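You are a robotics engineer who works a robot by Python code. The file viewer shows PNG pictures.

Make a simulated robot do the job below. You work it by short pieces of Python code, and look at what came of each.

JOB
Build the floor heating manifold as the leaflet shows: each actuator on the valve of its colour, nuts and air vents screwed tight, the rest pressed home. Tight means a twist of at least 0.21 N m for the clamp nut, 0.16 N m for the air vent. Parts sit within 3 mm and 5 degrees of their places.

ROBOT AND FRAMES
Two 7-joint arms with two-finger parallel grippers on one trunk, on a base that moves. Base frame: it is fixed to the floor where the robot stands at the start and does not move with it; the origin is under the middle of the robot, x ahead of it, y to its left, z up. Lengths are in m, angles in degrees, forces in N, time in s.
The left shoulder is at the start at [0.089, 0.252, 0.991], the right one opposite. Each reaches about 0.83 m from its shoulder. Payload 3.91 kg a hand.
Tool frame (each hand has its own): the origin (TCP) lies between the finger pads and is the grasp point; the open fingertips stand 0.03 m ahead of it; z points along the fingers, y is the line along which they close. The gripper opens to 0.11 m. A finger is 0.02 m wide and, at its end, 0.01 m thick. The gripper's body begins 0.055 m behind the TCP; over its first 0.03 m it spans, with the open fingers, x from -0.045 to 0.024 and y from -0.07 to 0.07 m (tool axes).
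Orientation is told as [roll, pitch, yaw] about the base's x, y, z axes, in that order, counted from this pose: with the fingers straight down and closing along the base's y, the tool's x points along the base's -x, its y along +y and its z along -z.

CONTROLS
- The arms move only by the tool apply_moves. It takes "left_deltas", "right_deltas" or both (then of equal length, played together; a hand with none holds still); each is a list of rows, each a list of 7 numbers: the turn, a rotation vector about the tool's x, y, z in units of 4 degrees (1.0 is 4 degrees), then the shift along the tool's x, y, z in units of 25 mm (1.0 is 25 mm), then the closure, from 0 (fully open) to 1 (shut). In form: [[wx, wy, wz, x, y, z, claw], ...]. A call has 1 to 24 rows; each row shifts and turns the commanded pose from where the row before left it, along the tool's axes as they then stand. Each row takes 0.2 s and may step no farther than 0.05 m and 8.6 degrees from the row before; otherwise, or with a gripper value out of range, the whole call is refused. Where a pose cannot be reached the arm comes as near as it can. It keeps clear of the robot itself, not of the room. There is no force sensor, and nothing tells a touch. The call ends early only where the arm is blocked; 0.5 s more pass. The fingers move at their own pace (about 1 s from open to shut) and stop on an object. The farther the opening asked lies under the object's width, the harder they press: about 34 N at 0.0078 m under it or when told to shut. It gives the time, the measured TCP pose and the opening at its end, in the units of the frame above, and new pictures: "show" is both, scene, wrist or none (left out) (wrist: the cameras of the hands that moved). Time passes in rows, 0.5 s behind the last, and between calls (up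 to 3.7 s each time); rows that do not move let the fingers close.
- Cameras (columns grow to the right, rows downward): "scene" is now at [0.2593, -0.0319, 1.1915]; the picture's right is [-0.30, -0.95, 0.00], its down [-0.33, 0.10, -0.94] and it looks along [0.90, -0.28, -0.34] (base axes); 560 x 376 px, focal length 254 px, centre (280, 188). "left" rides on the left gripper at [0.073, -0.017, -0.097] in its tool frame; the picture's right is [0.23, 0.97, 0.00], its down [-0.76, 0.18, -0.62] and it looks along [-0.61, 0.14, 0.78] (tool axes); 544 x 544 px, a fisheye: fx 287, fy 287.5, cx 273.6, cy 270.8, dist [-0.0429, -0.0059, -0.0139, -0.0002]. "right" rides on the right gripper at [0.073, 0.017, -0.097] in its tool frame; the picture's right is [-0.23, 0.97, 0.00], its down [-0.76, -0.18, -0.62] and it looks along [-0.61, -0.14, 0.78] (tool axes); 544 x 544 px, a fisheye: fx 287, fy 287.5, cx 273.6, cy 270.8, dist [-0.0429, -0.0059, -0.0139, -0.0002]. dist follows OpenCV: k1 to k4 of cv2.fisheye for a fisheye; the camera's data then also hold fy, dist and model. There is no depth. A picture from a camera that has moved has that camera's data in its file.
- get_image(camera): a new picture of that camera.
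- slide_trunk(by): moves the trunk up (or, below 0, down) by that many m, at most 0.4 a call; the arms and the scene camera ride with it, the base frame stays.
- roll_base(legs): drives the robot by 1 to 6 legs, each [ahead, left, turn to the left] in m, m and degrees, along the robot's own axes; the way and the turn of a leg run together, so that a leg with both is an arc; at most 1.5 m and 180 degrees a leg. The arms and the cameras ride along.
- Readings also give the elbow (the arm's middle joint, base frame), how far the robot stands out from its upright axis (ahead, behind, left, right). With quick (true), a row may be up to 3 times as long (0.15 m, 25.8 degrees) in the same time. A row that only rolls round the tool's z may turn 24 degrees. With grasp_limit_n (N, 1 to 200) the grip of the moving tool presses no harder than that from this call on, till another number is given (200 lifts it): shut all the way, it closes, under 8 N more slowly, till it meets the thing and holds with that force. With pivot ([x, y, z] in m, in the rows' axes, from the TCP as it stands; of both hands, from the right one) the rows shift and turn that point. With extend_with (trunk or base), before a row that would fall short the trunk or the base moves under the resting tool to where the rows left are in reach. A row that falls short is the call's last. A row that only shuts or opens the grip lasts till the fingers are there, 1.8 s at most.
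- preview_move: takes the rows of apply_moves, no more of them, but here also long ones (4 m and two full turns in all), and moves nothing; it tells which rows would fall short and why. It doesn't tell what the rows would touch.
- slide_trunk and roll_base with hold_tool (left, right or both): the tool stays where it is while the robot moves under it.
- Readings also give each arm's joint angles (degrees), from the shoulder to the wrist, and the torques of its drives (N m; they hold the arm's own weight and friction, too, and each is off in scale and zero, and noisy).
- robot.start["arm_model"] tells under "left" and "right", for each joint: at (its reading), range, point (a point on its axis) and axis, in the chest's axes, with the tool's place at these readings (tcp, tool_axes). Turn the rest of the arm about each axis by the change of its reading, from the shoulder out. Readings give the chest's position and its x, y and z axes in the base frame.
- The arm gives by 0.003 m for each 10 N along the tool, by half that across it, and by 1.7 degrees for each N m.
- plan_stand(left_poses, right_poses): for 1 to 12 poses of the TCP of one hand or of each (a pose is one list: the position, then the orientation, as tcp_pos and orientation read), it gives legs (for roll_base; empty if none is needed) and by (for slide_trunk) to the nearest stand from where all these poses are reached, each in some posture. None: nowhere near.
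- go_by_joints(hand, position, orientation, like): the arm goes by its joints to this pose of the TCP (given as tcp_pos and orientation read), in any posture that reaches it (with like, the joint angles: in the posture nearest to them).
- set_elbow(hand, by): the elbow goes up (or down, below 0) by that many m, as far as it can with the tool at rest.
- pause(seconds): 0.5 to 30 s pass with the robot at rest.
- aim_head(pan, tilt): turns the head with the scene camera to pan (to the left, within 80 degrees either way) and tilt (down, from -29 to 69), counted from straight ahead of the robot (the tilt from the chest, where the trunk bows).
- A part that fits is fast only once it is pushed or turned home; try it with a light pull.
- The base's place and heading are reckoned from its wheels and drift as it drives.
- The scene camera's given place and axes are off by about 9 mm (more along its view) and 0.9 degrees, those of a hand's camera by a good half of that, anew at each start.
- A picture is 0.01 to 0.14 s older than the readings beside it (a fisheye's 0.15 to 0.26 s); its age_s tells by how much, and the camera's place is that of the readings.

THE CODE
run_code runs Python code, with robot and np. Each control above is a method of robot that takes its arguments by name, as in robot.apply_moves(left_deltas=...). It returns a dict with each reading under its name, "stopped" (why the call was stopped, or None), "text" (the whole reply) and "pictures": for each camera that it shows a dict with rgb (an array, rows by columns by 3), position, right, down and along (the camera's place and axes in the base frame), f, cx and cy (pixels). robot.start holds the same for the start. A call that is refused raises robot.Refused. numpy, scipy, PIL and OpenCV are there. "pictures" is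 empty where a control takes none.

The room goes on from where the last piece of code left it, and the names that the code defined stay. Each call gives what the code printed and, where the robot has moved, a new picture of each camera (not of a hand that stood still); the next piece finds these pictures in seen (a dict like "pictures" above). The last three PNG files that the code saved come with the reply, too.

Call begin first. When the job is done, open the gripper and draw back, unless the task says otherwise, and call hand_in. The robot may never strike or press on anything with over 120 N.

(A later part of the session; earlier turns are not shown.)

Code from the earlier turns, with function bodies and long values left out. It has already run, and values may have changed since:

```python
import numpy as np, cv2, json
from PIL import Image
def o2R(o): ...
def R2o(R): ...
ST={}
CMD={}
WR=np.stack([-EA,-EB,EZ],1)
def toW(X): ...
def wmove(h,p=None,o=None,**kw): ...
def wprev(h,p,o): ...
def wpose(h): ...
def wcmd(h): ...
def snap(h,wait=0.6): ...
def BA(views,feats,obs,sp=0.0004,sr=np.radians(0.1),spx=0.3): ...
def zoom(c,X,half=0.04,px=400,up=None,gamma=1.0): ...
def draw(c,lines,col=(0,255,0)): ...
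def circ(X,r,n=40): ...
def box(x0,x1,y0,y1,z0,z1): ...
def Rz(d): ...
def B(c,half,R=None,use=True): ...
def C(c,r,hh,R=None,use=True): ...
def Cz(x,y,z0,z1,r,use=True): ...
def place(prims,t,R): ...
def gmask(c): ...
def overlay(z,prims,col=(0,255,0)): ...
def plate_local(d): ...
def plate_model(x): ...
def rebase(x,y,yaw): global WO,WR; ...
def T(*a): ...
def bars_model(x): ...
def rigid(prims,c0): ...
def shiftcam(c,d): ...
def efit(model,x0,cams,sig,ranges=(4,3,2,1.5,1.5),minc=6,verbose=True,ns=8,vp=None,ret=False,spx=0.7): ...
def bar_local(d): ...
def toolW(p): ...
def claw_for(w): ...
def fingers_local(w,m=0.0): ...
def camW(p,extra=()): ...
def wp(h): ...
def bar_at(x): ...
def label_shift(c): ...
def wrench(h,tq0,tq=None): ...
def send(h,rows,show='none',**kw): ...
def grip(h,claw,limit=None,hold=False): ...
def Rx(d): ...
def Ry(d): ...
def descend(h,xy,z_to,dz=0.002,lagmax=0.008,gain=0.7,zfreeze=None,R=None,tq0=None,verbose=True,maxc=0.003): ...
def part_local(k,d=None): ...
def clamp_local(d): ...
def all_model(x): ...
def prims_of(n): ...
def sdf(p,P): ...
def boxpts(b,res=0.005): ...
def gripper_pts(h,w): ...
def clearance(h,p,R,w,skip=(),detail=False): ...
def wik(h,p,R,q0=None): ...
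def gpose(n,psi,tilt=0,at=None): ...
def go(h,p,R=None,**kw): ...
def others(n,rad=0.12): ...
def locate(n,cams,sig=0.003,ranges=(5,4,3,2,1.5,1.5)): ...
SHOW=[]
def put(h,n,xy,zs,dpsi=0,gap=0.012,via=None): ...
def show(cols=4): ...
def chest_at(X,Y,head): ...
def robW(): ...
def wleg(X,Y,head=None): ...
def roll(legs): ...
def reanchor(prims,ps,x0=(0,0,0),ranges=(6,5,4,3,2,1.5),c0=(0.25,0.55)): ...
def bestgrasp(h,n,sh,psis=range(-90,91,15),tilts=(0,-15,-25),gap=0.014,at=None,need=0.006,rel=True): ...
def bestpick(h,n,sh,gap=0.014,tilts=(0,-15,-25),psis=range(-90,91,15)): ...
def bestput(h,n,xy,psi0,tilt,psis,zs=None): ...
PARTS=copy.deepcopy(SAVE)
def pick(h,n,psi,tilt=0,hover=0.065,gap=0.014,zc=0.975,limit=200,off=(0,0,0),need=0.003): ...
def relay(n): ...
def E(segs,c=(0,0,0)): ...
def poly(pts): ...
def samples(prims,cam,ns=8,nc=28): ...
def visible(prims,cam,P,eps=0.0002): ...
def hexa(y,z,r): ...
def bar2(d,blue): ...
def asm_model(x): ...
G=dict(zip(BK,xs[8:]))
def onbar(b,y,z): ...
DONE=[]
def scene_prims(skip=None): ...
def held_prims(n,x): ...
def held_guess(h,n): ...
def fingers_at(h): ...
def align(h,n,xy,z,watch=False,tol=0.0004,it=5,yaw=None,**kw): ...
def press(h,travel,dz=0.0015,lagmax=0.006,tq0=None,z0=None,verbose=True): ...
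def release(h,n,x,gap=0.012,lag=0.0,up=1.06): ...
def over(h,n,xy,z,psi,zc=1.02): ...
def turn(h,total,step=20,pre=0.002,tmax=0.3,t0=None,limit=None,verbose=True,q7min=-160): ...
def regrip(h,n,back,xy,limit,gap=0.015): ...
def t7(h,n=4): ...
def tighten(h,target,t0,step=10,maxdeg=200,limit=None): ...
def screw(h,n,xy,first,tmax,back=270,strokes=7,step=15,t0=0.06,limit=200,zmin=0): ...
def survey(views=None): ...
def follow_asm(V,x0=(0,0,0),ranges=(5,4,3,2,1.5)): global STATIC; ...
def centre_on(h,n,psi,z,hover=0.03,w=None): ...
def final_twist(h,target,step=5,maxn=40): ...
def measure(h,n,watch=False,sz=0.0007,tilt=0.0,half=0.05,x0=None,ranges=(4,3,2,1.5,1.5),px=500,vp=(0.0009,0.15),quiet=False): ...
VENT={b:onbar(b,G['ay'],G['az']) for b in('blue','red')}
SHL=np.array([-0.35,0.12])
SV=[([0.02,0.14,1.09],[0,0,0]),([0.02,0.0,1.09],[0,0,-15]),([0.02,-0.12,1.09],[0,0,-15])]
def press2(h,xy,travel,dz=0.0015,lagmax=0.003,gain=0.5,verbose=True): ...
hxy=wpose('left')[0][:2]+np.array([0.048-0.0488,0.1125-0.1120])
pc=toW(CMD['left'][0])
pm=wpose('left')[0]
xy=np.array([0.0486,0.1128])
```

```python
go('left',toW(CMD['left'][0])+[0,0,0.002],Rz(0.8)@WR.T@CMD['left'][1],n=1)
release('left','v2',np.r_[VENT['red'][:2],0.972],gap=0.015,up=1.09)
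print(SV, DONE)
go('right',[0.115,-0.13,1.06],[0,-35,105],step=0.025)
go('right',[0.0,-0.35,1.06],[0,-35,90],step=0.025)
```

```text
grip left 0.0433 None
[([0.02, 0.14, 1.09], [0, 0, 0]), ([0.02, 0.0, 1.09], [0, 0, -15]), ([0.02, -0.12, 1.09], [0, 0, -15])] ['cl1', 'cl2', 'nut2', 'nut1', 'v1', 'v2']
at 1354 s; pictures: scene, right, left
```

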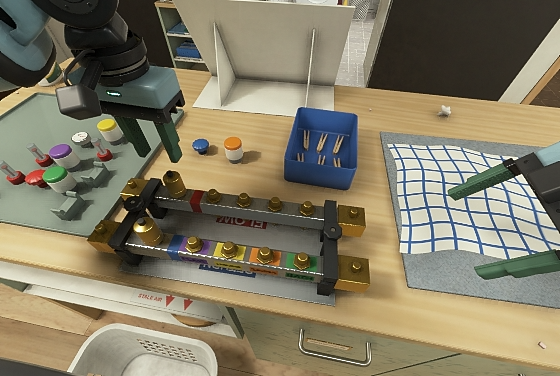

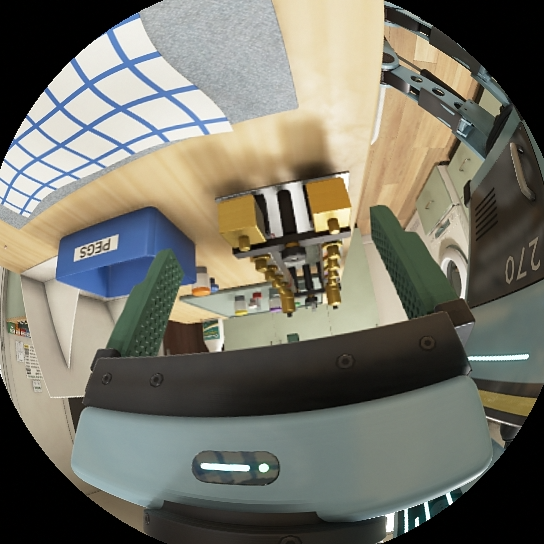

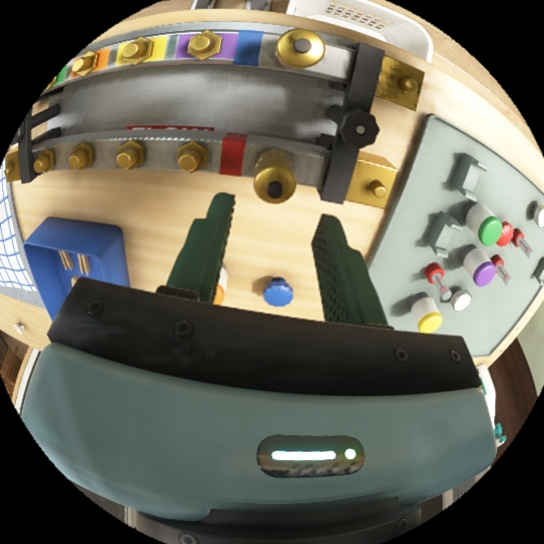

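```python
SHOW.clear()
grip('left',0.0)
V=survey(SV); x=follow_asm(V,ranges=(4,3,2,1.5)); print(x)
c=camW(V[0]); 
for n in('v1','v2'): SHOW.append(overlay(zoom(c,PARTS[n]['p']+[0,0,0.015],0.045,450,gamma=0.8),scene_prims(),(255,0,255)))
c=camW(V[1]); SHOW.append(zoom(c,np.array([-0.048,-0.04,0.97]),0.13,450,gamma=0.8))
show()
for n in('grn','ora','yel','pur'): print(n,PARTS[n]['p'],bestpick('left',n,SHL,tilts=(0,)))
```

```text
grip left 0.1098 None
efit n 2540 med px 0.5
efit n 2724 med px 0.42
anchor [ 0.0006  0.0002 -0.078  -0.0003] 
 [[-0.45  0.03 -0.68  0.36  0.16 -0.01]
 [-0.02 -0.19  0.26  0.04  0.03  0.01]
 [ 0.47  0.15  0.42 -0.13  0.2  -0.09]]
robot [-0.4033 -0.1314 -1.2166]
[ 0.0006  0.0002 -0.078  -0.0003]
grn [0.0625 0.3817 0.903 ] (77, 0, 0.0131, array([109.,  78., -88.,  93.,  89., -87.,  94.]))
ora [0.2177 0.0609 0.8995] (-6, 0, 0.014, array([110.,  27., -88.,  67.,  87., -89.,  35.]))
yel [0.2288 0.3743 0.903 ] (24, 0, 0.014, array([111.,  43., -88.,  37.,  89., -88.,  19.]))
pur [0.1263 0.419  0.903 ] (17, 0, 0.0137, array([109.,  67., -88.,  71.,  89., -88.,  22.]))
at 1360 s; pictures: scene, left, a.png
```

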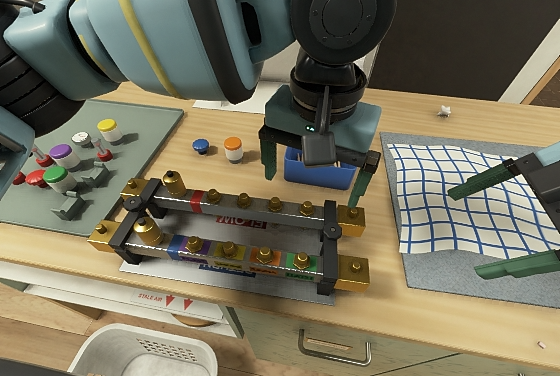

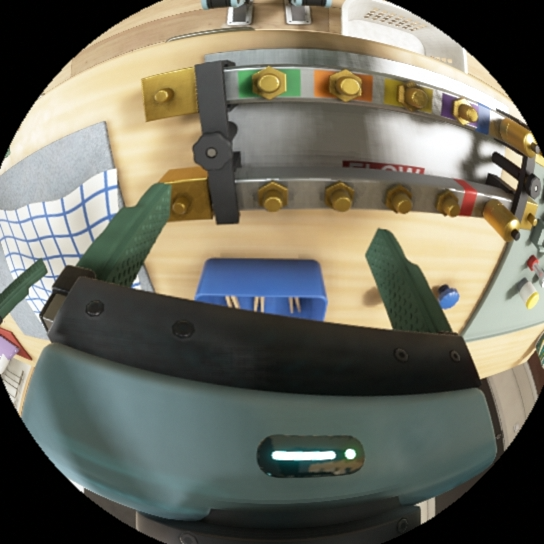

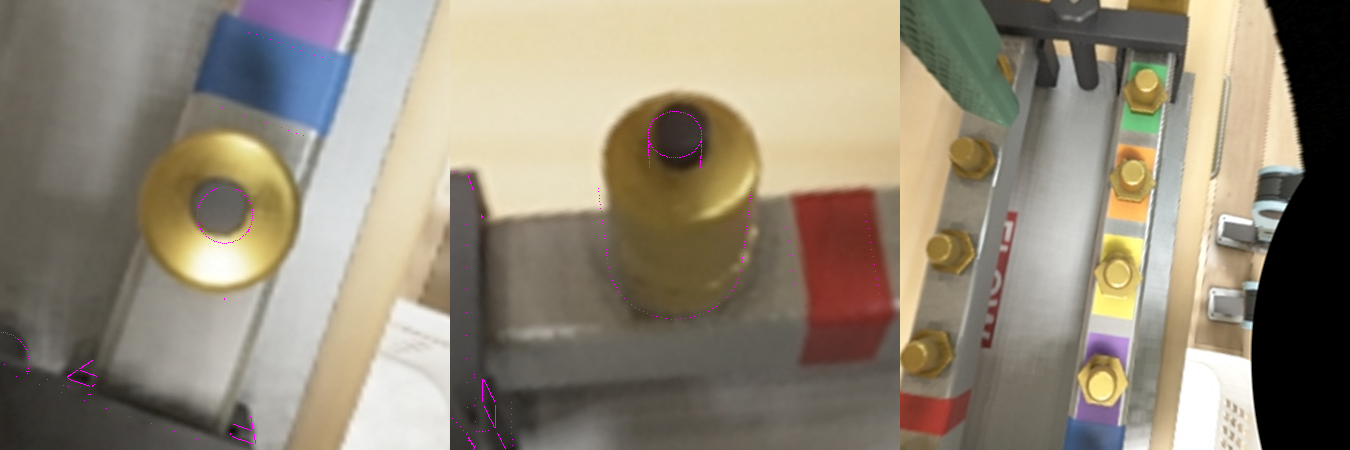

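```python
SHOW.clear()
def valve(col,k): return onbar(col,G['v0']+k*G['vp'],0.0519)
print([valve('blue',k).round(4) for k in range(4)],[valve('red',k).round(4) for k in range(4)])
def carry(h,n,xy,z,psi,zc=0.998,xv=0.125,step=0.02):
    q=PARTS[n]; cur=R2o(q['Rg'])[2]; R=Rz(psi-cur)@q['Rg']; pc=toW(CMD[h][0]); zt=zc+q['dz']
    if pc[2]<zt-0.002: go(h,[pc[0],pc[1],zt],step=step)
    if pc[1]>0.29: go(h,[xv,0.27,zt],step=step)
    go(h,[xv,xy[1],zt],R,step=step)
    over(h,n,xy,z,psi,zc=zc)
go('left',[0.12,0.2,1.09],[0,0,-60],step=0.03)
pick('left','grn',-103,zc=0.975)
print(ST['left_joint angles'])
P=valve('blue',0)
carry('left','grn',P[:2],0.991,-90)
x=align('left','grn',P[:2],0.989,tol=0.0006,it=3)
print(ST['left_joint angles'],PARTS['grn']['rel']); show()
```

```text
[array([-0.0488, -0.1235,  0.9849]), array([-0.0487, -0.0672,  0.9849]), array([-0.0487, -0.0109,  0.9849]), array([-0.0486,  0.0454,  0.9849])] [array([ 0.0481, -0.123 ,  0.9849]), array([ 0.0481, -0.0667,  0.9849]), array([ 0.0481, -0.0103,  0.9849]), array([0.048 , 0.046 , 0.9849])]
grn clearance (np.float64(0.01537444039651197), 'static')
locate grn [0.0621 0.3813] shift mm [-0.5 -0.4]
at grasp: off mm [ 1.1 -1.8 -0.3]
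grip left 0.039 None
[108.1, 78.1, -75.8, 93.9, 89.4, -98.5, -85.8]
measure grn [-0.0498 -0.1248  0.9897]  in hand mm [ 1.2 -0.3 49.7] cam corr [[-1.6, 0.1, 0.8]] [-0.11]
  error mm [ 1.01  1.27 -0.69] yaw 0
measure grn [-0.0486 -0.1232  0.9904]  in hand mm [ 2.7 -1.2 48.5] cam corr [[-0.5, -1.1, 0.2]] [0.05]
  error mm [-0.14 -0.34 -1.43] yaw 0
measure grn [-0.0482 -0.1248  0.9875]  in hand mm [ 2.5  0.7 49.3] cam corr [[-2.4, -1.1, 0.6]] [-0.05]
  error mm [-0.53  1.3   1.53] yaw 0
[116.4, 16.1, -81.6, 116.3, 95.9, -97.1, 12.1] [0.0014 0.     0.0478]
Traceback (most recent call last):
  File "code132", line 16, in <module>
    print(ST['left_joint angles'],PARTS['grn']['rel']); show()
                                                        ~~~~^^
  File "code71", line 53, in show
    if SHOW: sheet(list(SHOW),'a.png',min(cols,len(SHOW)),1); SHOW.clear()
             ~~~~~^^^^^^^^^^^^^^^^^^^^^^^^^^^^^^^^^^^^^^^^^^
  File "code37", line 15, in sheet
    Image.fromarray(np.vstack([np.hstack(ims[i:i+cols]) for i in range(0,len(ims),cols)])).save(name)
                               ~~~~~~~~~^^^^^^^^^^^^^^^
ValueError: all the input array dimensions except for the concatenation axis must match exactly, but along dimension 0, the array at index 0 has size 400 and the array at index 1 has size 500
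at 1385 s; pictures: scene, left
```

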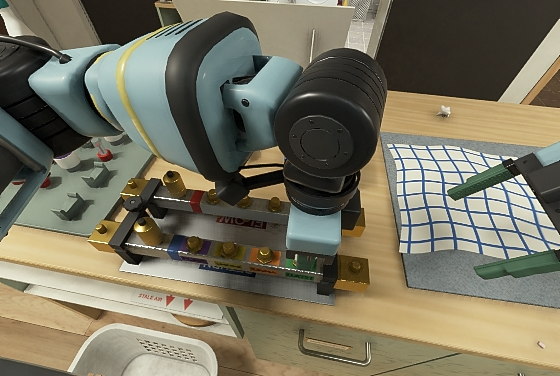

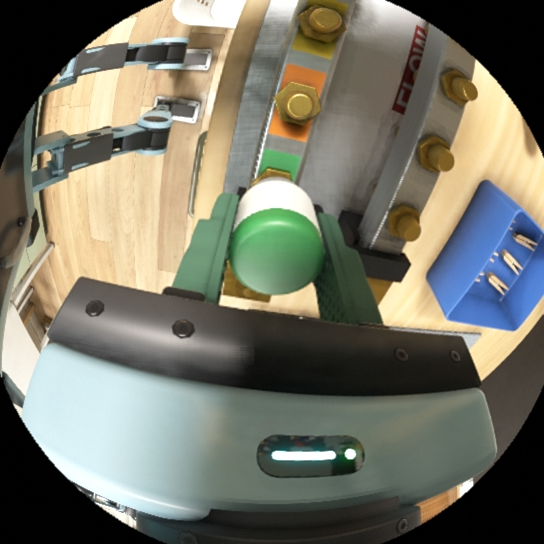

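```python
def show(cols=3,px=500):
    if SHOW:
        ims=[]
        for s_ in SHOW:
            a=s_['rgb'] if isinstance(s_,dict) else np.array(s_)
            ims.append(cv2.resize(a,(px,px),interpolation=cv2.INTER_CUBIC) if a.shape[0]!=px or a.shape[1]!=px else a)
        cols=min(cols,len(ims)); ims+=[np.zeros_like(ims[0])]*(-len(ims)%cols)
        Image.fromarray(np.vstack([np.hstack(ims[i:i+cols]) for i in range(0,len(ims),cols)])).save('a.png'); SHOW.clear()
x=measure('left','grn',True,half=0.05,ranges=(3,2,1.5,1.5)); show(4,450)
```

```text
measure grn [-0.0477 -0.124   0.9889]  in hand mm [ 3.3  0.5 47. ] cam corr [[-1.1, -0.9, -0.4], [0.9, 0.5, 1.9]] [-0.18  0.02]
at 1385 s; pictures: scene, a.png
```

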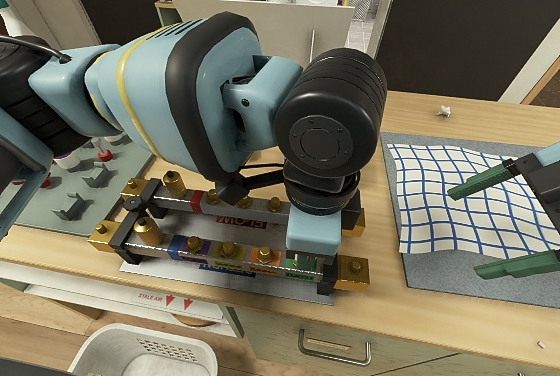

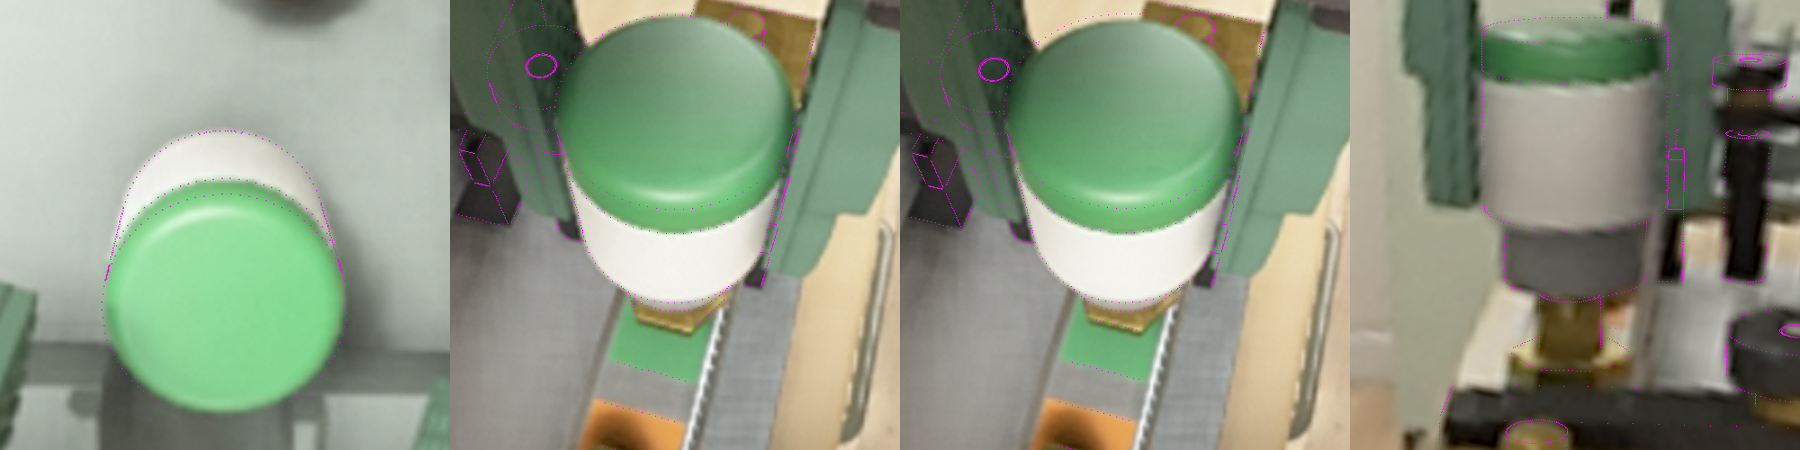

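```python
hxy=wpose('left')[0][:2]+np.array([-0.0008,0.0007]); print(wpose('left'),PARTS['grn']['dz'])
press2('left',hxy,0.02,dz=0.002,lagmax=0.005)
x=measure('left','grn',True,half=0.05,ranges=(3,2,1.5,1.5)); show(4,450)
```

```text
(array([-0.047 , -0.126 ,  1.0361]), array([  0.4   ,   0.    , -89.8166])) 0.047799999999999954
z 1.0345 down 1.6 lag 0.4 exy [-0.7 -0.5] F [-0.  0.  3.]
z 1.0328 down 3.3 lag 0.7 exy [-0.4 -0.1] F [-0. -0.  0.]
z 1.0318 down 4.3 lag 1.7 exy [0.4 0.7] F [ 1.  0. -1.]
z 1.0284 down 7.7 lag 0.3 exy [0.7 0.3] F [ 0. -0.  1.]
z 1.0261 down 10.0 lag 0.0 exy [-0.5  1.4] F [ 0. -0.  1.]
z 1.0257 down 10.4 lag 1.6 exy [-0.2  0.8] F [ 0. -2.  2.]
z 1.0233 down 12.8 lag 1.2 exy [-1.1  0.4] F [ 1. -3.  0.]
z 1.0217 down 14.4 lag 1.6 exy [-1.4 -1.4] F [ 3. -3. -0.]
z 1.0193 down 16.8 lag 1.2 exy [-0.4  0.9] F [ 6. -3. -2.]
z 1.0193 down 16.8 lag 3.2 exy [-0.4  0.9] F [ 6. -3. -9.]
z 1.0193 down 16.8 lag 5.2 exy [-0.4  0.8] F [  6.  -7. -14.]
measure grn [-0.049  -0.1236  0.9715]  in hand mm [ 2.  -0.7 48.6] cam corr [[-0.1, -1.1, 0.7], [0.2, -1.1, 1.1]] [ 0.02 -0.1 ]
at 1392 s; pictures: scene, left, a.png
```

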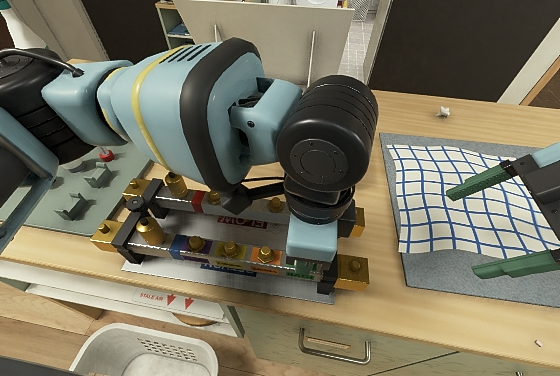

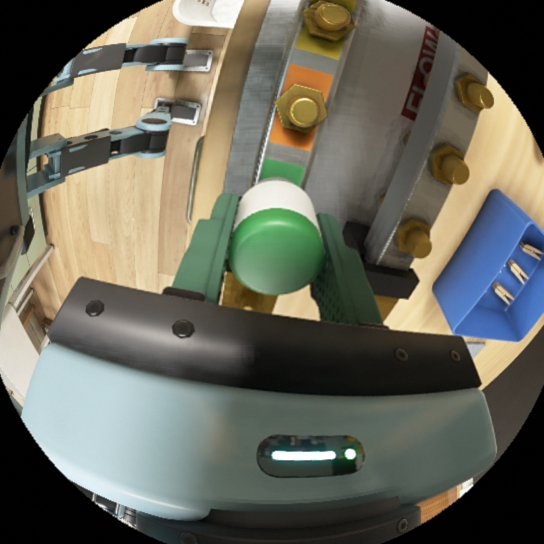

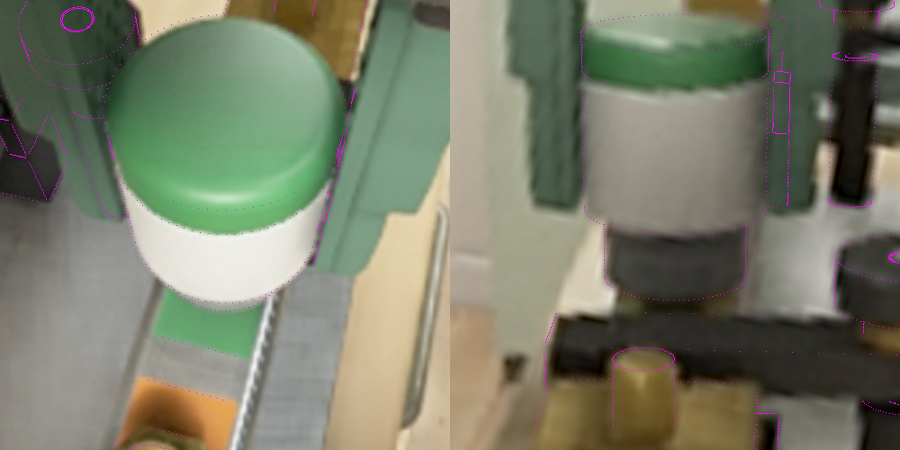

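```python
def push_home(h,lagmax=0.012,dz=0.002):
    pm0=wpose(h)[0]; pc=toW(CMD[h][0]); log=[]
    for i in range(12):
        pm=wpose(h)[0]; lag=pm[2]-pc[2]
        if lag>lagmax: break
        pc[2]-=dz; wmove(h,pc,n=1,quiet=True); pm=wpose(h)[0]
        log.append('z %.4f lag %.1f F %s'%(pm[2],(pm[2]-pc[2])*1000,wrench(h,TQ0).round(0)))
    print('\n'.join(log)); return pm[2]
def pull(h,lifts=(0.0,0.0015,0.003)):
    pm0=wpose(h)[0]; pc=toW(CMD[h][0])
    for l in lifts:
        go(h,[pc[0],pc[1],pm0[2]+l],step=0.006); pm=wpose(h)[0]
        print('pull cmd +%.1f: z %.4f (%+.1f) F %s'%(l*1000,pm[2],(pm[2]-pm0[2])*1000,wrench(h,TQ0).round(1)))
    return pm[2]-pm0[2]
TQ0=list(ST['left_joint torques'])
push_home('left')
pull('left')
```

```text
z 1.0193 lag 5.9 F [ 1. -1. -6.]
z 1.0193 lag 7.9 F [  0.  -2. -12.]
z 1.0193 lag 9.9 F [  1.  -2. -17.]
z 1.0192 lag 11.8 F [  1.  -3. -21.]
z 1.0192 lag 13.8 F [  1.  -3. -25.]
pull cmd +0.0: z 1.0192 (+0.0) F [-0.3  1.2 10.8]
pull cmd +1.5: z 1.0192 (+0.0) F [-0.9  1.9 16.7]
pull cmd +3.0: z 1.0192 (+0.0) F [-0.9  2.2 19.8]
at 1396 s; pictures: scene
```

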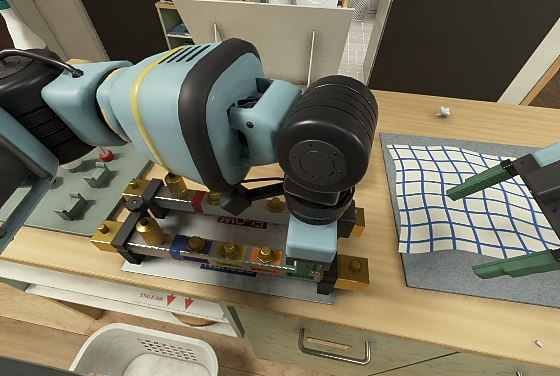

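```python
def letgo(h,n,P,z,gap=0.014,up=1.09):
    pm=wpose(h)[0]; pc=toW(CMD[h][0]); go(h,[pm[0],pm[1],pm[2]-0.003],step=0.006); go(h,[pm[0],pm[1],pm[2]-0.0005],step=0.006)
    release(h,n,np.r_[P[:2],z],gap=gap,up=up)
letgo('left','grn',valve('blue',0),0.9712)
SHOW.clear()
go('left',[0.12,-0.05,1.09],[0,0,-90],step=0.03)
for psi in(-90,-75,-60): 
    p,R=gpose('ora',psi); print(psi,clearance('left',p,R,0.054,['ora'],True),wik('left',p,R))
```

```text
grip left 0.053 None
-90 (np.float64(0.0572889199609439), 'blue') (array([109.3592,  27.1443, -88.8061,  67.3455,  86.9673, -88.0491, -48.5469]), np.float64(2.84680670115025e-06))
-75 (np.float64(0.04978232995386497), 'blue') (array([109.2559,  27.1419, -88.6132,  67.3463,  86.8266, -88.148 , -33.5512]), np.float64(1.5707014481795748e-06))
-60 (np.float64(0.0401331959339888), 'blue') (array([109.1425,  27.1385, -88.4015,  67.3463,  86.6721, -88.2566, -18.5567]), np.float64(8.151459925635474e-07))
at 1401 s; pictures: scene, left
```

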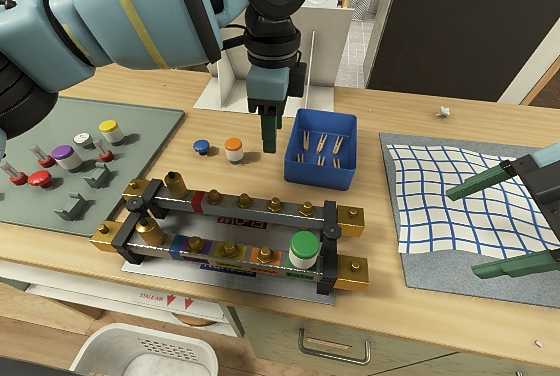

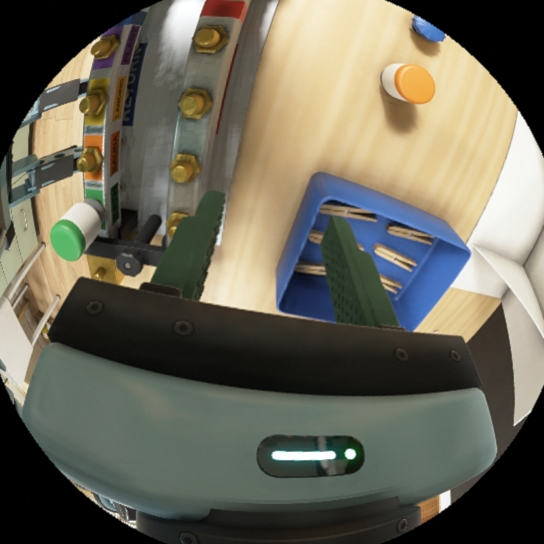

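```python
print(wprev('right',[-0.14,-0.26,1.03],o2R([0,-35,65])))
go('right',[-0.14,-0.28,1.06],[0,-35,65],step=0.025)
go('right',[-0.14,-0.26,1.03],[0,-35,65],step=0.025)
pick('left','ora',-90,zc=0.975)
P=valve('blue',1)
carry('left','ora',P[:2],0.991,-90)
x=align('left','ora',P[:2],0.989,watch=True,tol=0.0012,it=2,ranges=(3,2,1.5,1.5))
print(wpose('left')); show(3,450)
```

```text
right hand would fall short: row 2 (row 2: joint 4 at its end (1 is at the shoulder); short by 0.075 m and 11.0 degrees; the last pose is in reach with the trunk moved by -0.4 m; with extend_with the robot looks for a place from which the rows are in reach)
Traceback (most recent call last):
  File "code137", line 2, in <module>
    go('right',[-0.14,-0.28,1.06],[0,-35,65],step=0.025)
    ~~^^^^^^^^^^^^^^^^^^^^^^^^^^^^^^^^^^^^^^^^^^^^^^^^^^
  File "code71", line 5, in go
    if 'every row is in reach' not in t: raise RuntimeError(t)
                                         ^^^^^^^^^^^^^^^^^^^^^
RuntimeError: right hand would fall short: row 2 (row 2: joint 4 at its end (1 is at the shoulder); short by 0.067 m and 11.0 degrees; the last pose is in reach with the trunk moved by -0.35 m; with extend_with the robot looks for a place from which the rows are in reach)
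at 1401 s; pictures: scene
```

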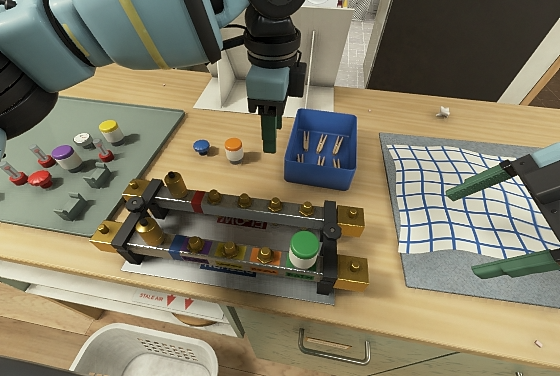

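```python
go('right',[0.10,-0.31,1.06],[0,-35,118],step=0.025)
go('right',[0.10,-0.29,1.04],[0,-35,118],step=0.025)
pick('left','ora',-90,zc=0.975)
P=valve('blue',1)
carry('left','ora',P[:2],0.991,-90)
x=align('left','ora',P[:2],0.989,watch=True,tol=0.0012,it=2,ranges=(3,2,1.5,1.5))
print(wpose('left')); show(3,450)
```

```text
ora clearance (np.float64(0.0572889199609439), 'blue')
locate ora [0.2179 0.0588] shift mm [ 0.2 -2.1]
at grasp: off mm [-0.5 -0.5  0.4]
grip left 0.0392 None
measure ora [-0.0502 -0.0669  0.9902]  in hand mm [ 1.  -1.  49.9] cam corr [[-0.4, 0.5, 1.3], [1.0, 1.6, -0.9]] [ 0.   -0.01]
  error mm [ 1.52 -0.26 -1.2 ] yaw 0
measure ora [-0.0482 -0.0673  0.9882]  in hand mm [ 0.4  0.2 47.9] cam corr [[-1.0, 0.5, 0.2], [1.1, 1.4, -0.8]] [-0.16 -0.01]
  error mm [-0.55  0.12  0.82] yaw 0
(array([-0.0471, -0.068 ,  1.0358]), array([  0.1   ,   0.1   , -89.9166]))
at 1419 s; pictures: scene, right, left, a.png
```

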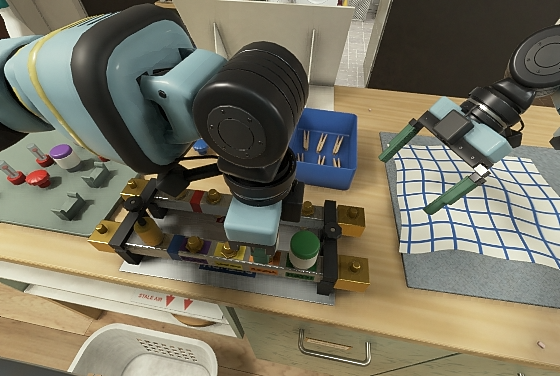

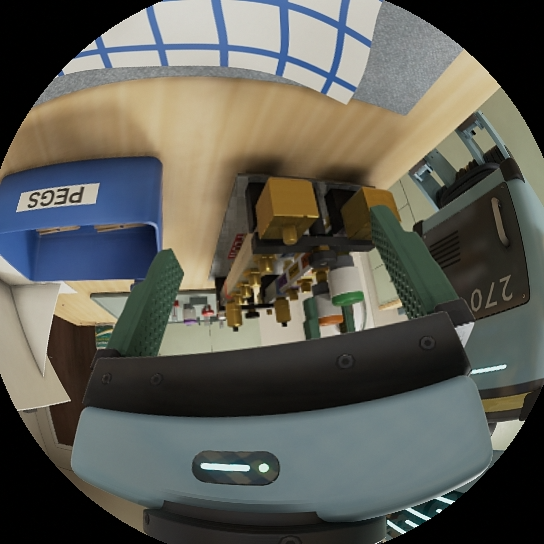

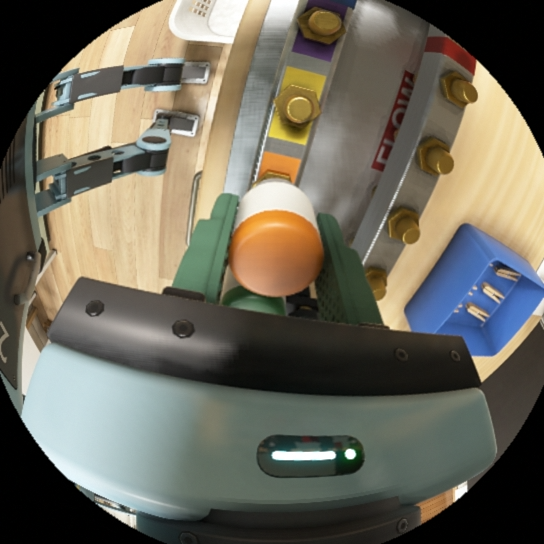

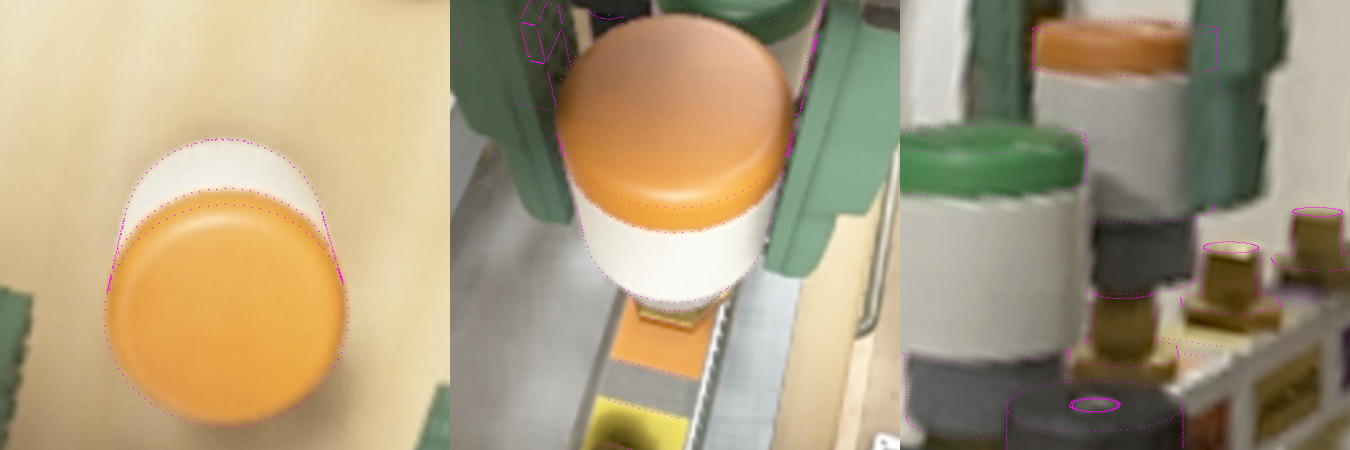

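```python
def seat(h,n,P,x,zseat,travel=0.02,tolz=0.0025,rel=True,gap=0.014,watch=True,lagmax=0.011,up=1.09):
    global TQ0
    TQ0=list(ST[h+'_joint torques']); hxy=wpose(h)[0][:2]+0.8*(P[:2]-x[:2])
    press2(h,hxy,travel,dz=0.002,lagmax=0.004)
    zb=wpose(h)[0][2]-PARTS[n]['dz']; print('base z by arm %.4f'%zb)
    if zb>zseat+0.006: print('NOT DOWN'); measure(h,n,watch,half=0.045,ranges=(3,2,1.5,1.5)); return False
    pm=wpose(h)[0]; pc=toW(CMD[h][0]); go(h,[pm[0],pm[1],pc[2]],n=1)
    push_home(h,lagmax); up_=pull(h,(0.0,0.003))
    xx=measure(h,n,watch,half=0.045,ranges=(3,2,1.5,1.5))
    ok=abs(xx[2]-zseat)<tolz and up_<0.0008 and np.linalg.norm(xx[:2]-P[:2])<0.0025
    print('seated',ok)
    if ok and rel: letgo(h,n,P,zseat,gap=gap,up=up)
    return ok
seat('left','ora',P,x,0.9712); show(3,450)
```

```text
z 1.0354 down 0.4 lag 1.6 exy [0.3 0.1] F [ 0. -0. -1.]
z 1.0338 down 2.0 lag 2.0 exy [-0.4  0.5] F [ 0. -0. -2.]
z 1.0323 down 3.5 lag 2.5 exy [ 0.3 -0.9] F [ 1. -1. -3.]
z 1.0296 down 6.2 lag 1.8 exy [-0.4  0.8] F [ 0. -0. -1.]
z 1.0274 down 8.4 lag 1.6 exy [-1.  -0.5] F [ 1. -1. -1.]
z 1.0261 down 9.7 lag 2.3 exy [1.  0.4] F [ 3. -0. -2.]
z 1.0233 down 12.5 lag 1.5 exy [-0.2  1.1] F [ 1. -0. -1.]
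z 1.0214 down 14.4 lag 1.6 exy [ 0.7 -1.2] F [ 1. -2. -1.]
z 1.0190 down 16.8 lag 1.2 exy [-0.3 -0.1] F [ 0. -0. -2.]
z 1.0191 down 16.7 lag 3.3 exy [-0.4  0.2] F [ 1. -1. -8.]
z 1.0191 down 16.7 lag 5.3 exy [-0.4  0.2] F [  2.  -1. -11.]
base z by arm 0.9709
z 1.0191 lag 5.1 F [  0.  -2. -17.]
z 1.0191 lag 7.1 F [  1.  -3. -23.]
z 1.0191 lag 9.1 F [  1.  -3. -28.]
z 1.0191 lag 11.1 F [  1.  -4. -34.]
pull cmd +0.0: z 1.0191 (+0.0) F [ 0.  -0.4 -4.2]
pull cmd +3.0: z 1.0191 (+0.0) F [0.1 0.6 5.5]
measure ora [-0.0489 -0.0676  0.971 ]  in hand mm [ 0.5  0.2 47.6] cam corr [[-1.1, -0.2, -0.5], [0.9, 1.4, -0.7]] [-0.03 -0.02]
seated True
grip left 0.0534 None
at 1431 s; pictures: scene, left, a.png
```

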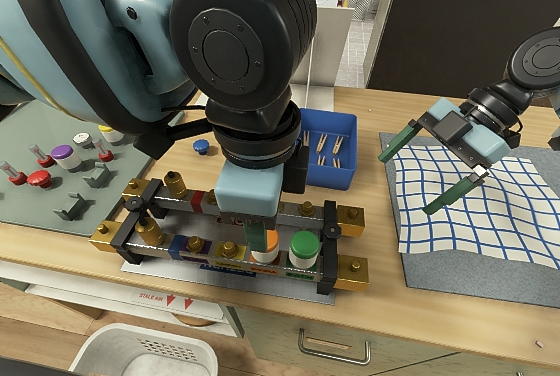

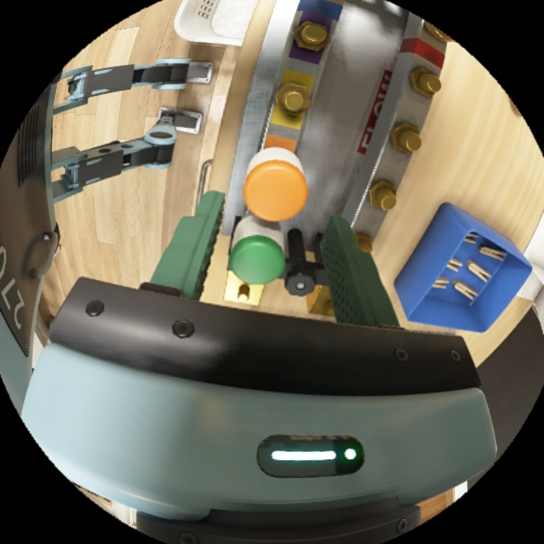

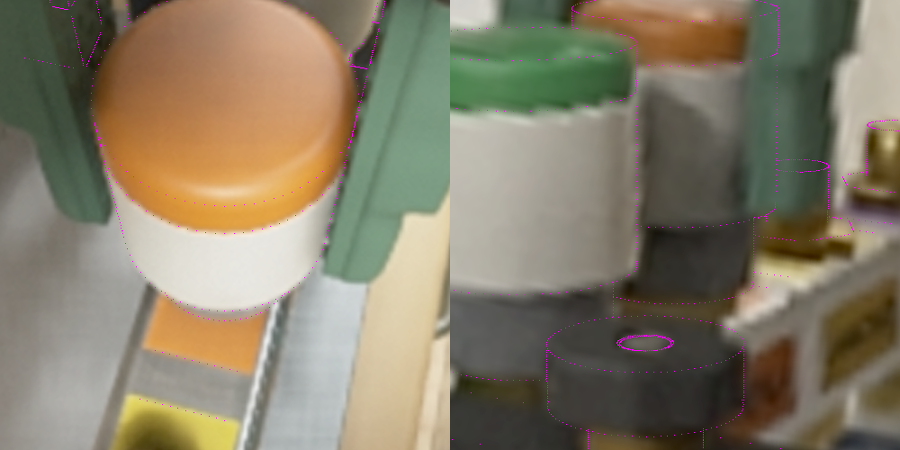

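```python
go('left',[0.12,0.10,1.09],[0,0,-40],step=0.03)
pick('left','yel',24,zc=0.975)
P=valve('blue',2)
carry('left','yel',P[:2],0.991,-90)
x=align('left','yel',P[:2],0.989,watch=True,tol=0.0012,it=2,ranges=(3,2,1.5,1.5))
print(wpose('left')); show(3,450)
```

```text
yel clearance (np.float64(0.015966768042542445), 'th1')
locate yel [0.2279 0.374 ] shift mm [-0.9 -0.4]
at grasp: off mm [-0.  -1.  -0.1]
grip left 0.0392 None
GRIP CHANGED 0.0392 0.0
t: 1443.6
left_tcp_pos: [0.8845, -0.084, 1.0236]
left_orientation: [0.0, -0.2, -156.9]
left_gripper_width: 0.0
left_joint angles: [118.2, 43.2, -89.1, 37.9, 88.7, -94.8, 20.3]
left_joint torques: [18.68, 0.08, 6.04, 0.39, -0.03, 0.03, 0.04]
left_elbow: [1.1904, -0.041, 1.1875]
right_tcp_pos: [1.0261, 0.5775, 1.0409]
right_orientation: [0.1, -35.1, -63.5]
right_gripper_width: 0.11
right_joint angles: [105.6, 39.3, -72.6, 86.5, 116.3, -90.5, -69.9]
right_joint torques: [18.82, -0.6, 7.88, 1.21, 0.31, 0.28, 0.02]
right_elbow: [1.2174, 0.8582, 1.1371]
left joints allow a turn about the tool's z of: [190.0, -150.0]
trunk travel left (down, up): [-0.429, 0.085]
robot x, y, heading: [1.5262, 0.4061, 177.4]
stands out: [0.668, 0.28, 0.578, 0.517]
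chest position: [1.4909, 0.4051, 1.1759]
chest axes: [[-0.9142, 0.0419, -0.4031], [-0.0458, -0.999, 0.0], [-0.4027, 0.0185, 0.9151]]
head pan, tilt: [10.0, 50.0]
Traceback (most recent call last):
  File "code81", line 19, in pick
    pc=toW(CMD[h][0]); go(h,pc+[0,0,0.012],step=0.006); go(h,[pc[0],pc[1],zc+q['dz']],step=0.02)
                                                        ~~^^^^^^^^^^^^^^^^^^^^^^^^^^^^^^^^^^^^^^
  File "code71", line 6, in go
    kw.setdefault('quiet',True); return wmove(h,p,R,**kw)
                                        ~~~~~^^^^^^^^^^^^
  File "code36", line 6, in wmove
    def wmove(h,p=None,o=None,**kw): return move(h,None if p is None else frW(p),None if o is None else RW(o),**kw)
                                            ~~~~^^^^^^^^^^^^^^^^^^^^^^^^^^^^^^^^^^^^^^^^^^^^^^^^^^^^^^^^^^^^^^^^^^^
  File "code26", line 15, in move
    print(r['text']); upd(robot.pause(seconds=0.5)); sync(h); raise RuntimeError('stopped '+str(r['stopped']))
                                                              ^^^^^^^^^^^^^^^^^^^^^^^^^^^^^^^^^^^^^^^^^^^^^^^^
RuntimeError: stopped grip changed
at 1444 s; pictures: scene, left
```

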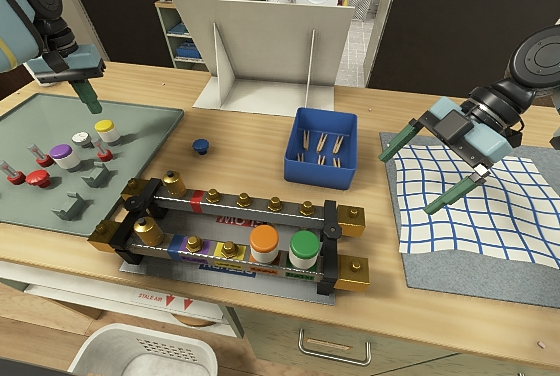

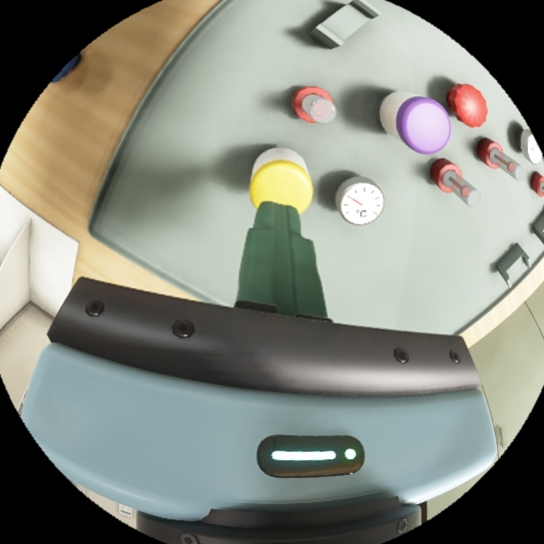

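```python
SHOW.clear()
grip('left',claw_for(0.06)); PARTS['yel']['held']=None
c=camW(snap('left')); x,m=locate('yel',[c],sig=0.005,ranges=(7,5,4,3,2,1.5)); PARTS['yel']['p'][:2]=x[:2]
SHOW.append(overlay(zoom(c,PARTS['yel']['p']+[0,0,0.025],0.06,500,gamma=0.8),m,(255,0,255))); show()
print(bestpick('left','yel',SHL,tilts=(0,)))
```

```text
grip left 0.0601 None
locate yel [0.225  0.3804] shift mm [-2.9  6.4]
(-21, 0, 0.0131, array([111.,  43., -89.,  37.,  90., -88., -26.]))
at 1446 s; pictures: scene, left, a.png
```

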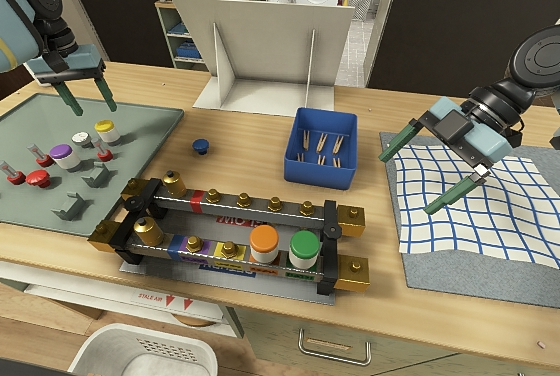

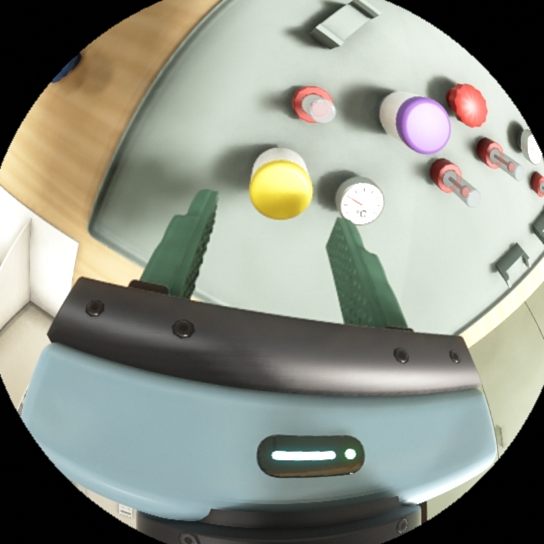

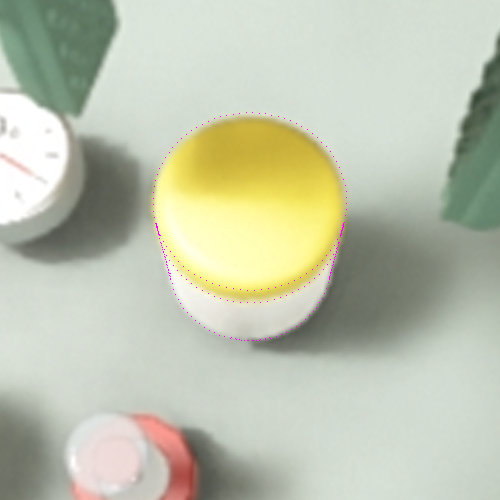

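```python
pick('left','yel',-21,zc=0.968)
P=valve('blue',2)
def carry(h,n,xy,z,psi,zc=0.998,xv=0.125,step=0.02,zl=0.968):
    q=PARTS[n]; cur=R2o(q['Rg'])[2]; R=Rz(psi-cur)@q['Rg']; pc=toW(CMD[h][0]); zt=zc+q['dz']; z1=zl+q['dz']
    if pc[2]<z1-0.002: go(h,[pc[0],pc[1],z1],step=step)
    if pc[1]>0.29: go(h,[0.15,0.27,z1],step=step)
    go(h,[0.15,max(xy[1],-0.01),zt],R,step=step)
    if xy[1]<-0.02: go(h,[xv,xy[1],zt],R,step=step)
    over(h,n,xy,z,psi,zc=zc)
carry('left','yel',P[:2],0.991,-90)
x=align('left','yel',P[:2],0.989,watch=True,tol=0.0012,it=2,ranges=(3,2,1.5,1.5))
print(wpose('left')); show(3,450)
```

```text
yel clearance (np.float64(0.017554606034802505), 'th1')
locate yel [0.2245 0.3786] shift mm [-0.5 -1.8]
at grasp: off mm [-0.7 -1.6 -0.3]
grip left 0.0393 None
measure yel [-0.051  -0.0084  0.9908]  in hand mm [ 0.8 -0.9 49.4] cam corr [[-0.8, -0.6, 0.9], [1.1, 1.4, -1.0]] [-0.06 -0.01]
  error mm [ 2.31 -2.49 -1.76] yaw 0
measure yel [-0.0483 -0.0111  0.9884]  in hand mm [-0.8 -0.8 48.9] cam corr [[-0.1, 0.7, -0.3], [1.2, 1.4, -0.9]] [-0.03 -0.  ]
  error mm [-0.38  0.24  0.63] yaw 0
(array([-0.0472, -0.0111,  1.0376]), array([ -0.1   ,  -0.1   , -90.3166]))
at 1463 s; pictures: scene, left, a.png
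```

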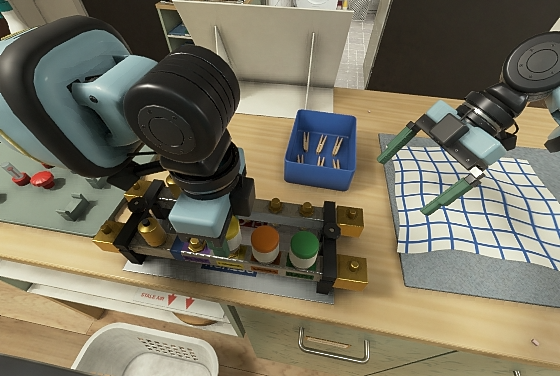

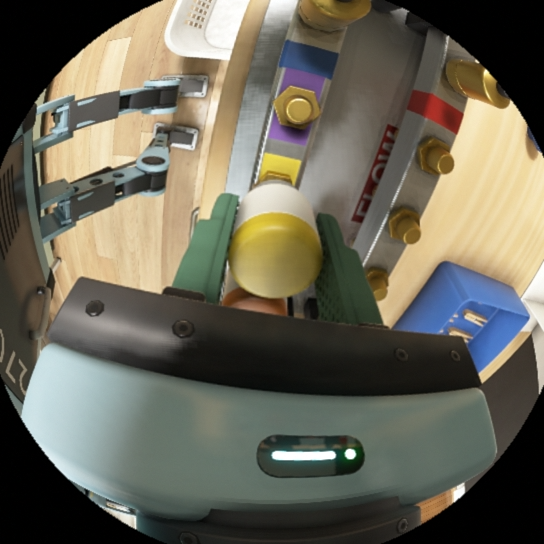

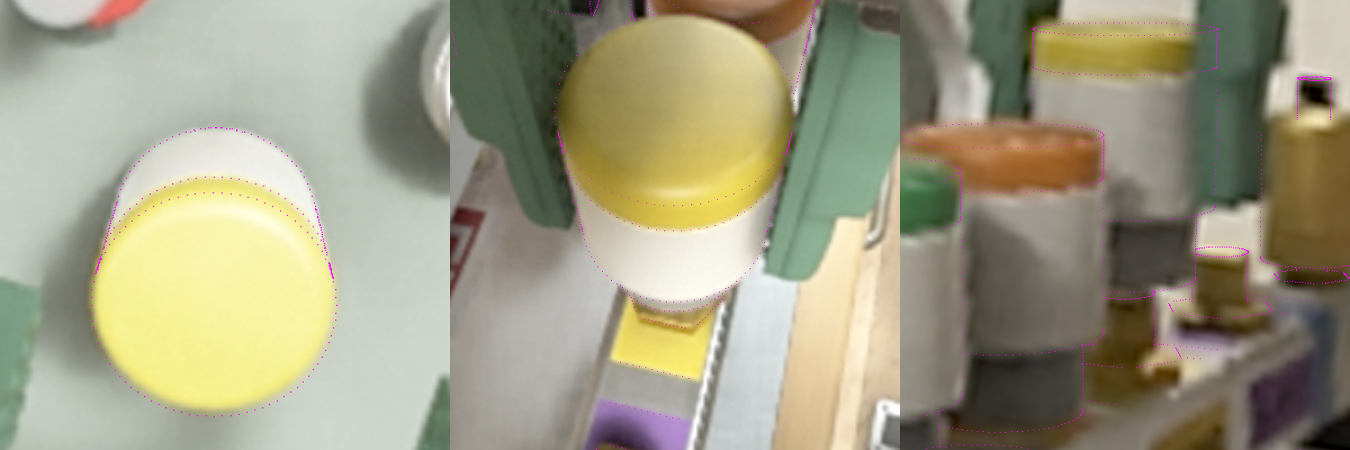

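```python
ok=seat('left','yel',P,x,0.9712,rel=False)
if ok:
    pm=wpose('left')[0]; pc=toW(CMD['left'][0])
    for l in(0.004,0.005):
        go('left',[pc[0],pc[1],pm[2]+l],n=1); p2=wpose('left')[0]; print(l,((p2-pm)*1000).round(1),wrench('left',TQ0).round(1))
        if p2[2]-pm[2]>0.0008: break
    xx=measure('left','yel',True,half=0.045,ranges=(3,2,1.5,1.5))
show(4,450)
```

```text
z 1.0362 down 1.4 lag 0.6 exy [0.8 0.9] F [ 0. -0. -1.]
z 1.0338 down 3.8 lag 0.2 exy [ 0.6 -0.4] F [ 0. -0. -1.]
z 1.0305 down 7.1 lag -1.1 exy [-0.5 -0.9] F [-1. -0. -2.]
z 1.0289 down 8.7 lag -0.7 exy [-0.6  0.7] F [-1. -0. -0.]
z 1.0283 down 9.3 lag 0.7 exy [-1.  -0.3] F [ 0.  0. -1.]
z 1.0266 down 11.0 lag 1.0 exy [-0.4  0.3] F [ 0.  0. -1.]
z 1.0237 down 13.9 lag 0.1 exy [ 1.1 -0.3] F [ 0. -0. -1.]
z 1.0208 down 16.8 lag -0.8 exy [ 0.1 -0.1] F [-0. -0. -0.]
z 1.0203 down 17.3 lag 0.7 exy [ 0.4 -1. ] F [-0. -0. -2.]
z 1.0204 down 17.2 lag 2.8 exy [ 0.  -0.9] F [-0.  3. -8.]
z 1.0204 down 17.2 lag 4.8 exy [ 0.  -0.9] F [  0.   1. -13.]
base z by arm 0.9727
z 1.0204 lag 7.5 F [ -0.   3. -18.]
z 1.0204 lag 9.5 F [ -3.   2. -22.]
z 1.0203 lag 11.4 F [ -1.   2. -27.]
pull cmd +0.0: z 1.0204 (+0.1) F [-0.   4.7  1.9]
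pull cmd +3.0: z 1.0248 (+4.5) F [-1.3  4.2  1.6]
measure yel [-0.0485 -0.0104  0.9754]  in hand mm [ 1.1  0.4 49.7] cam corr [[-1.3, -0.1, 0.3], [1.2, 1.4, -0.9]] [-0.08 -0.01]
seated False
at 1473 s; pictures: scene, left, a.png
```

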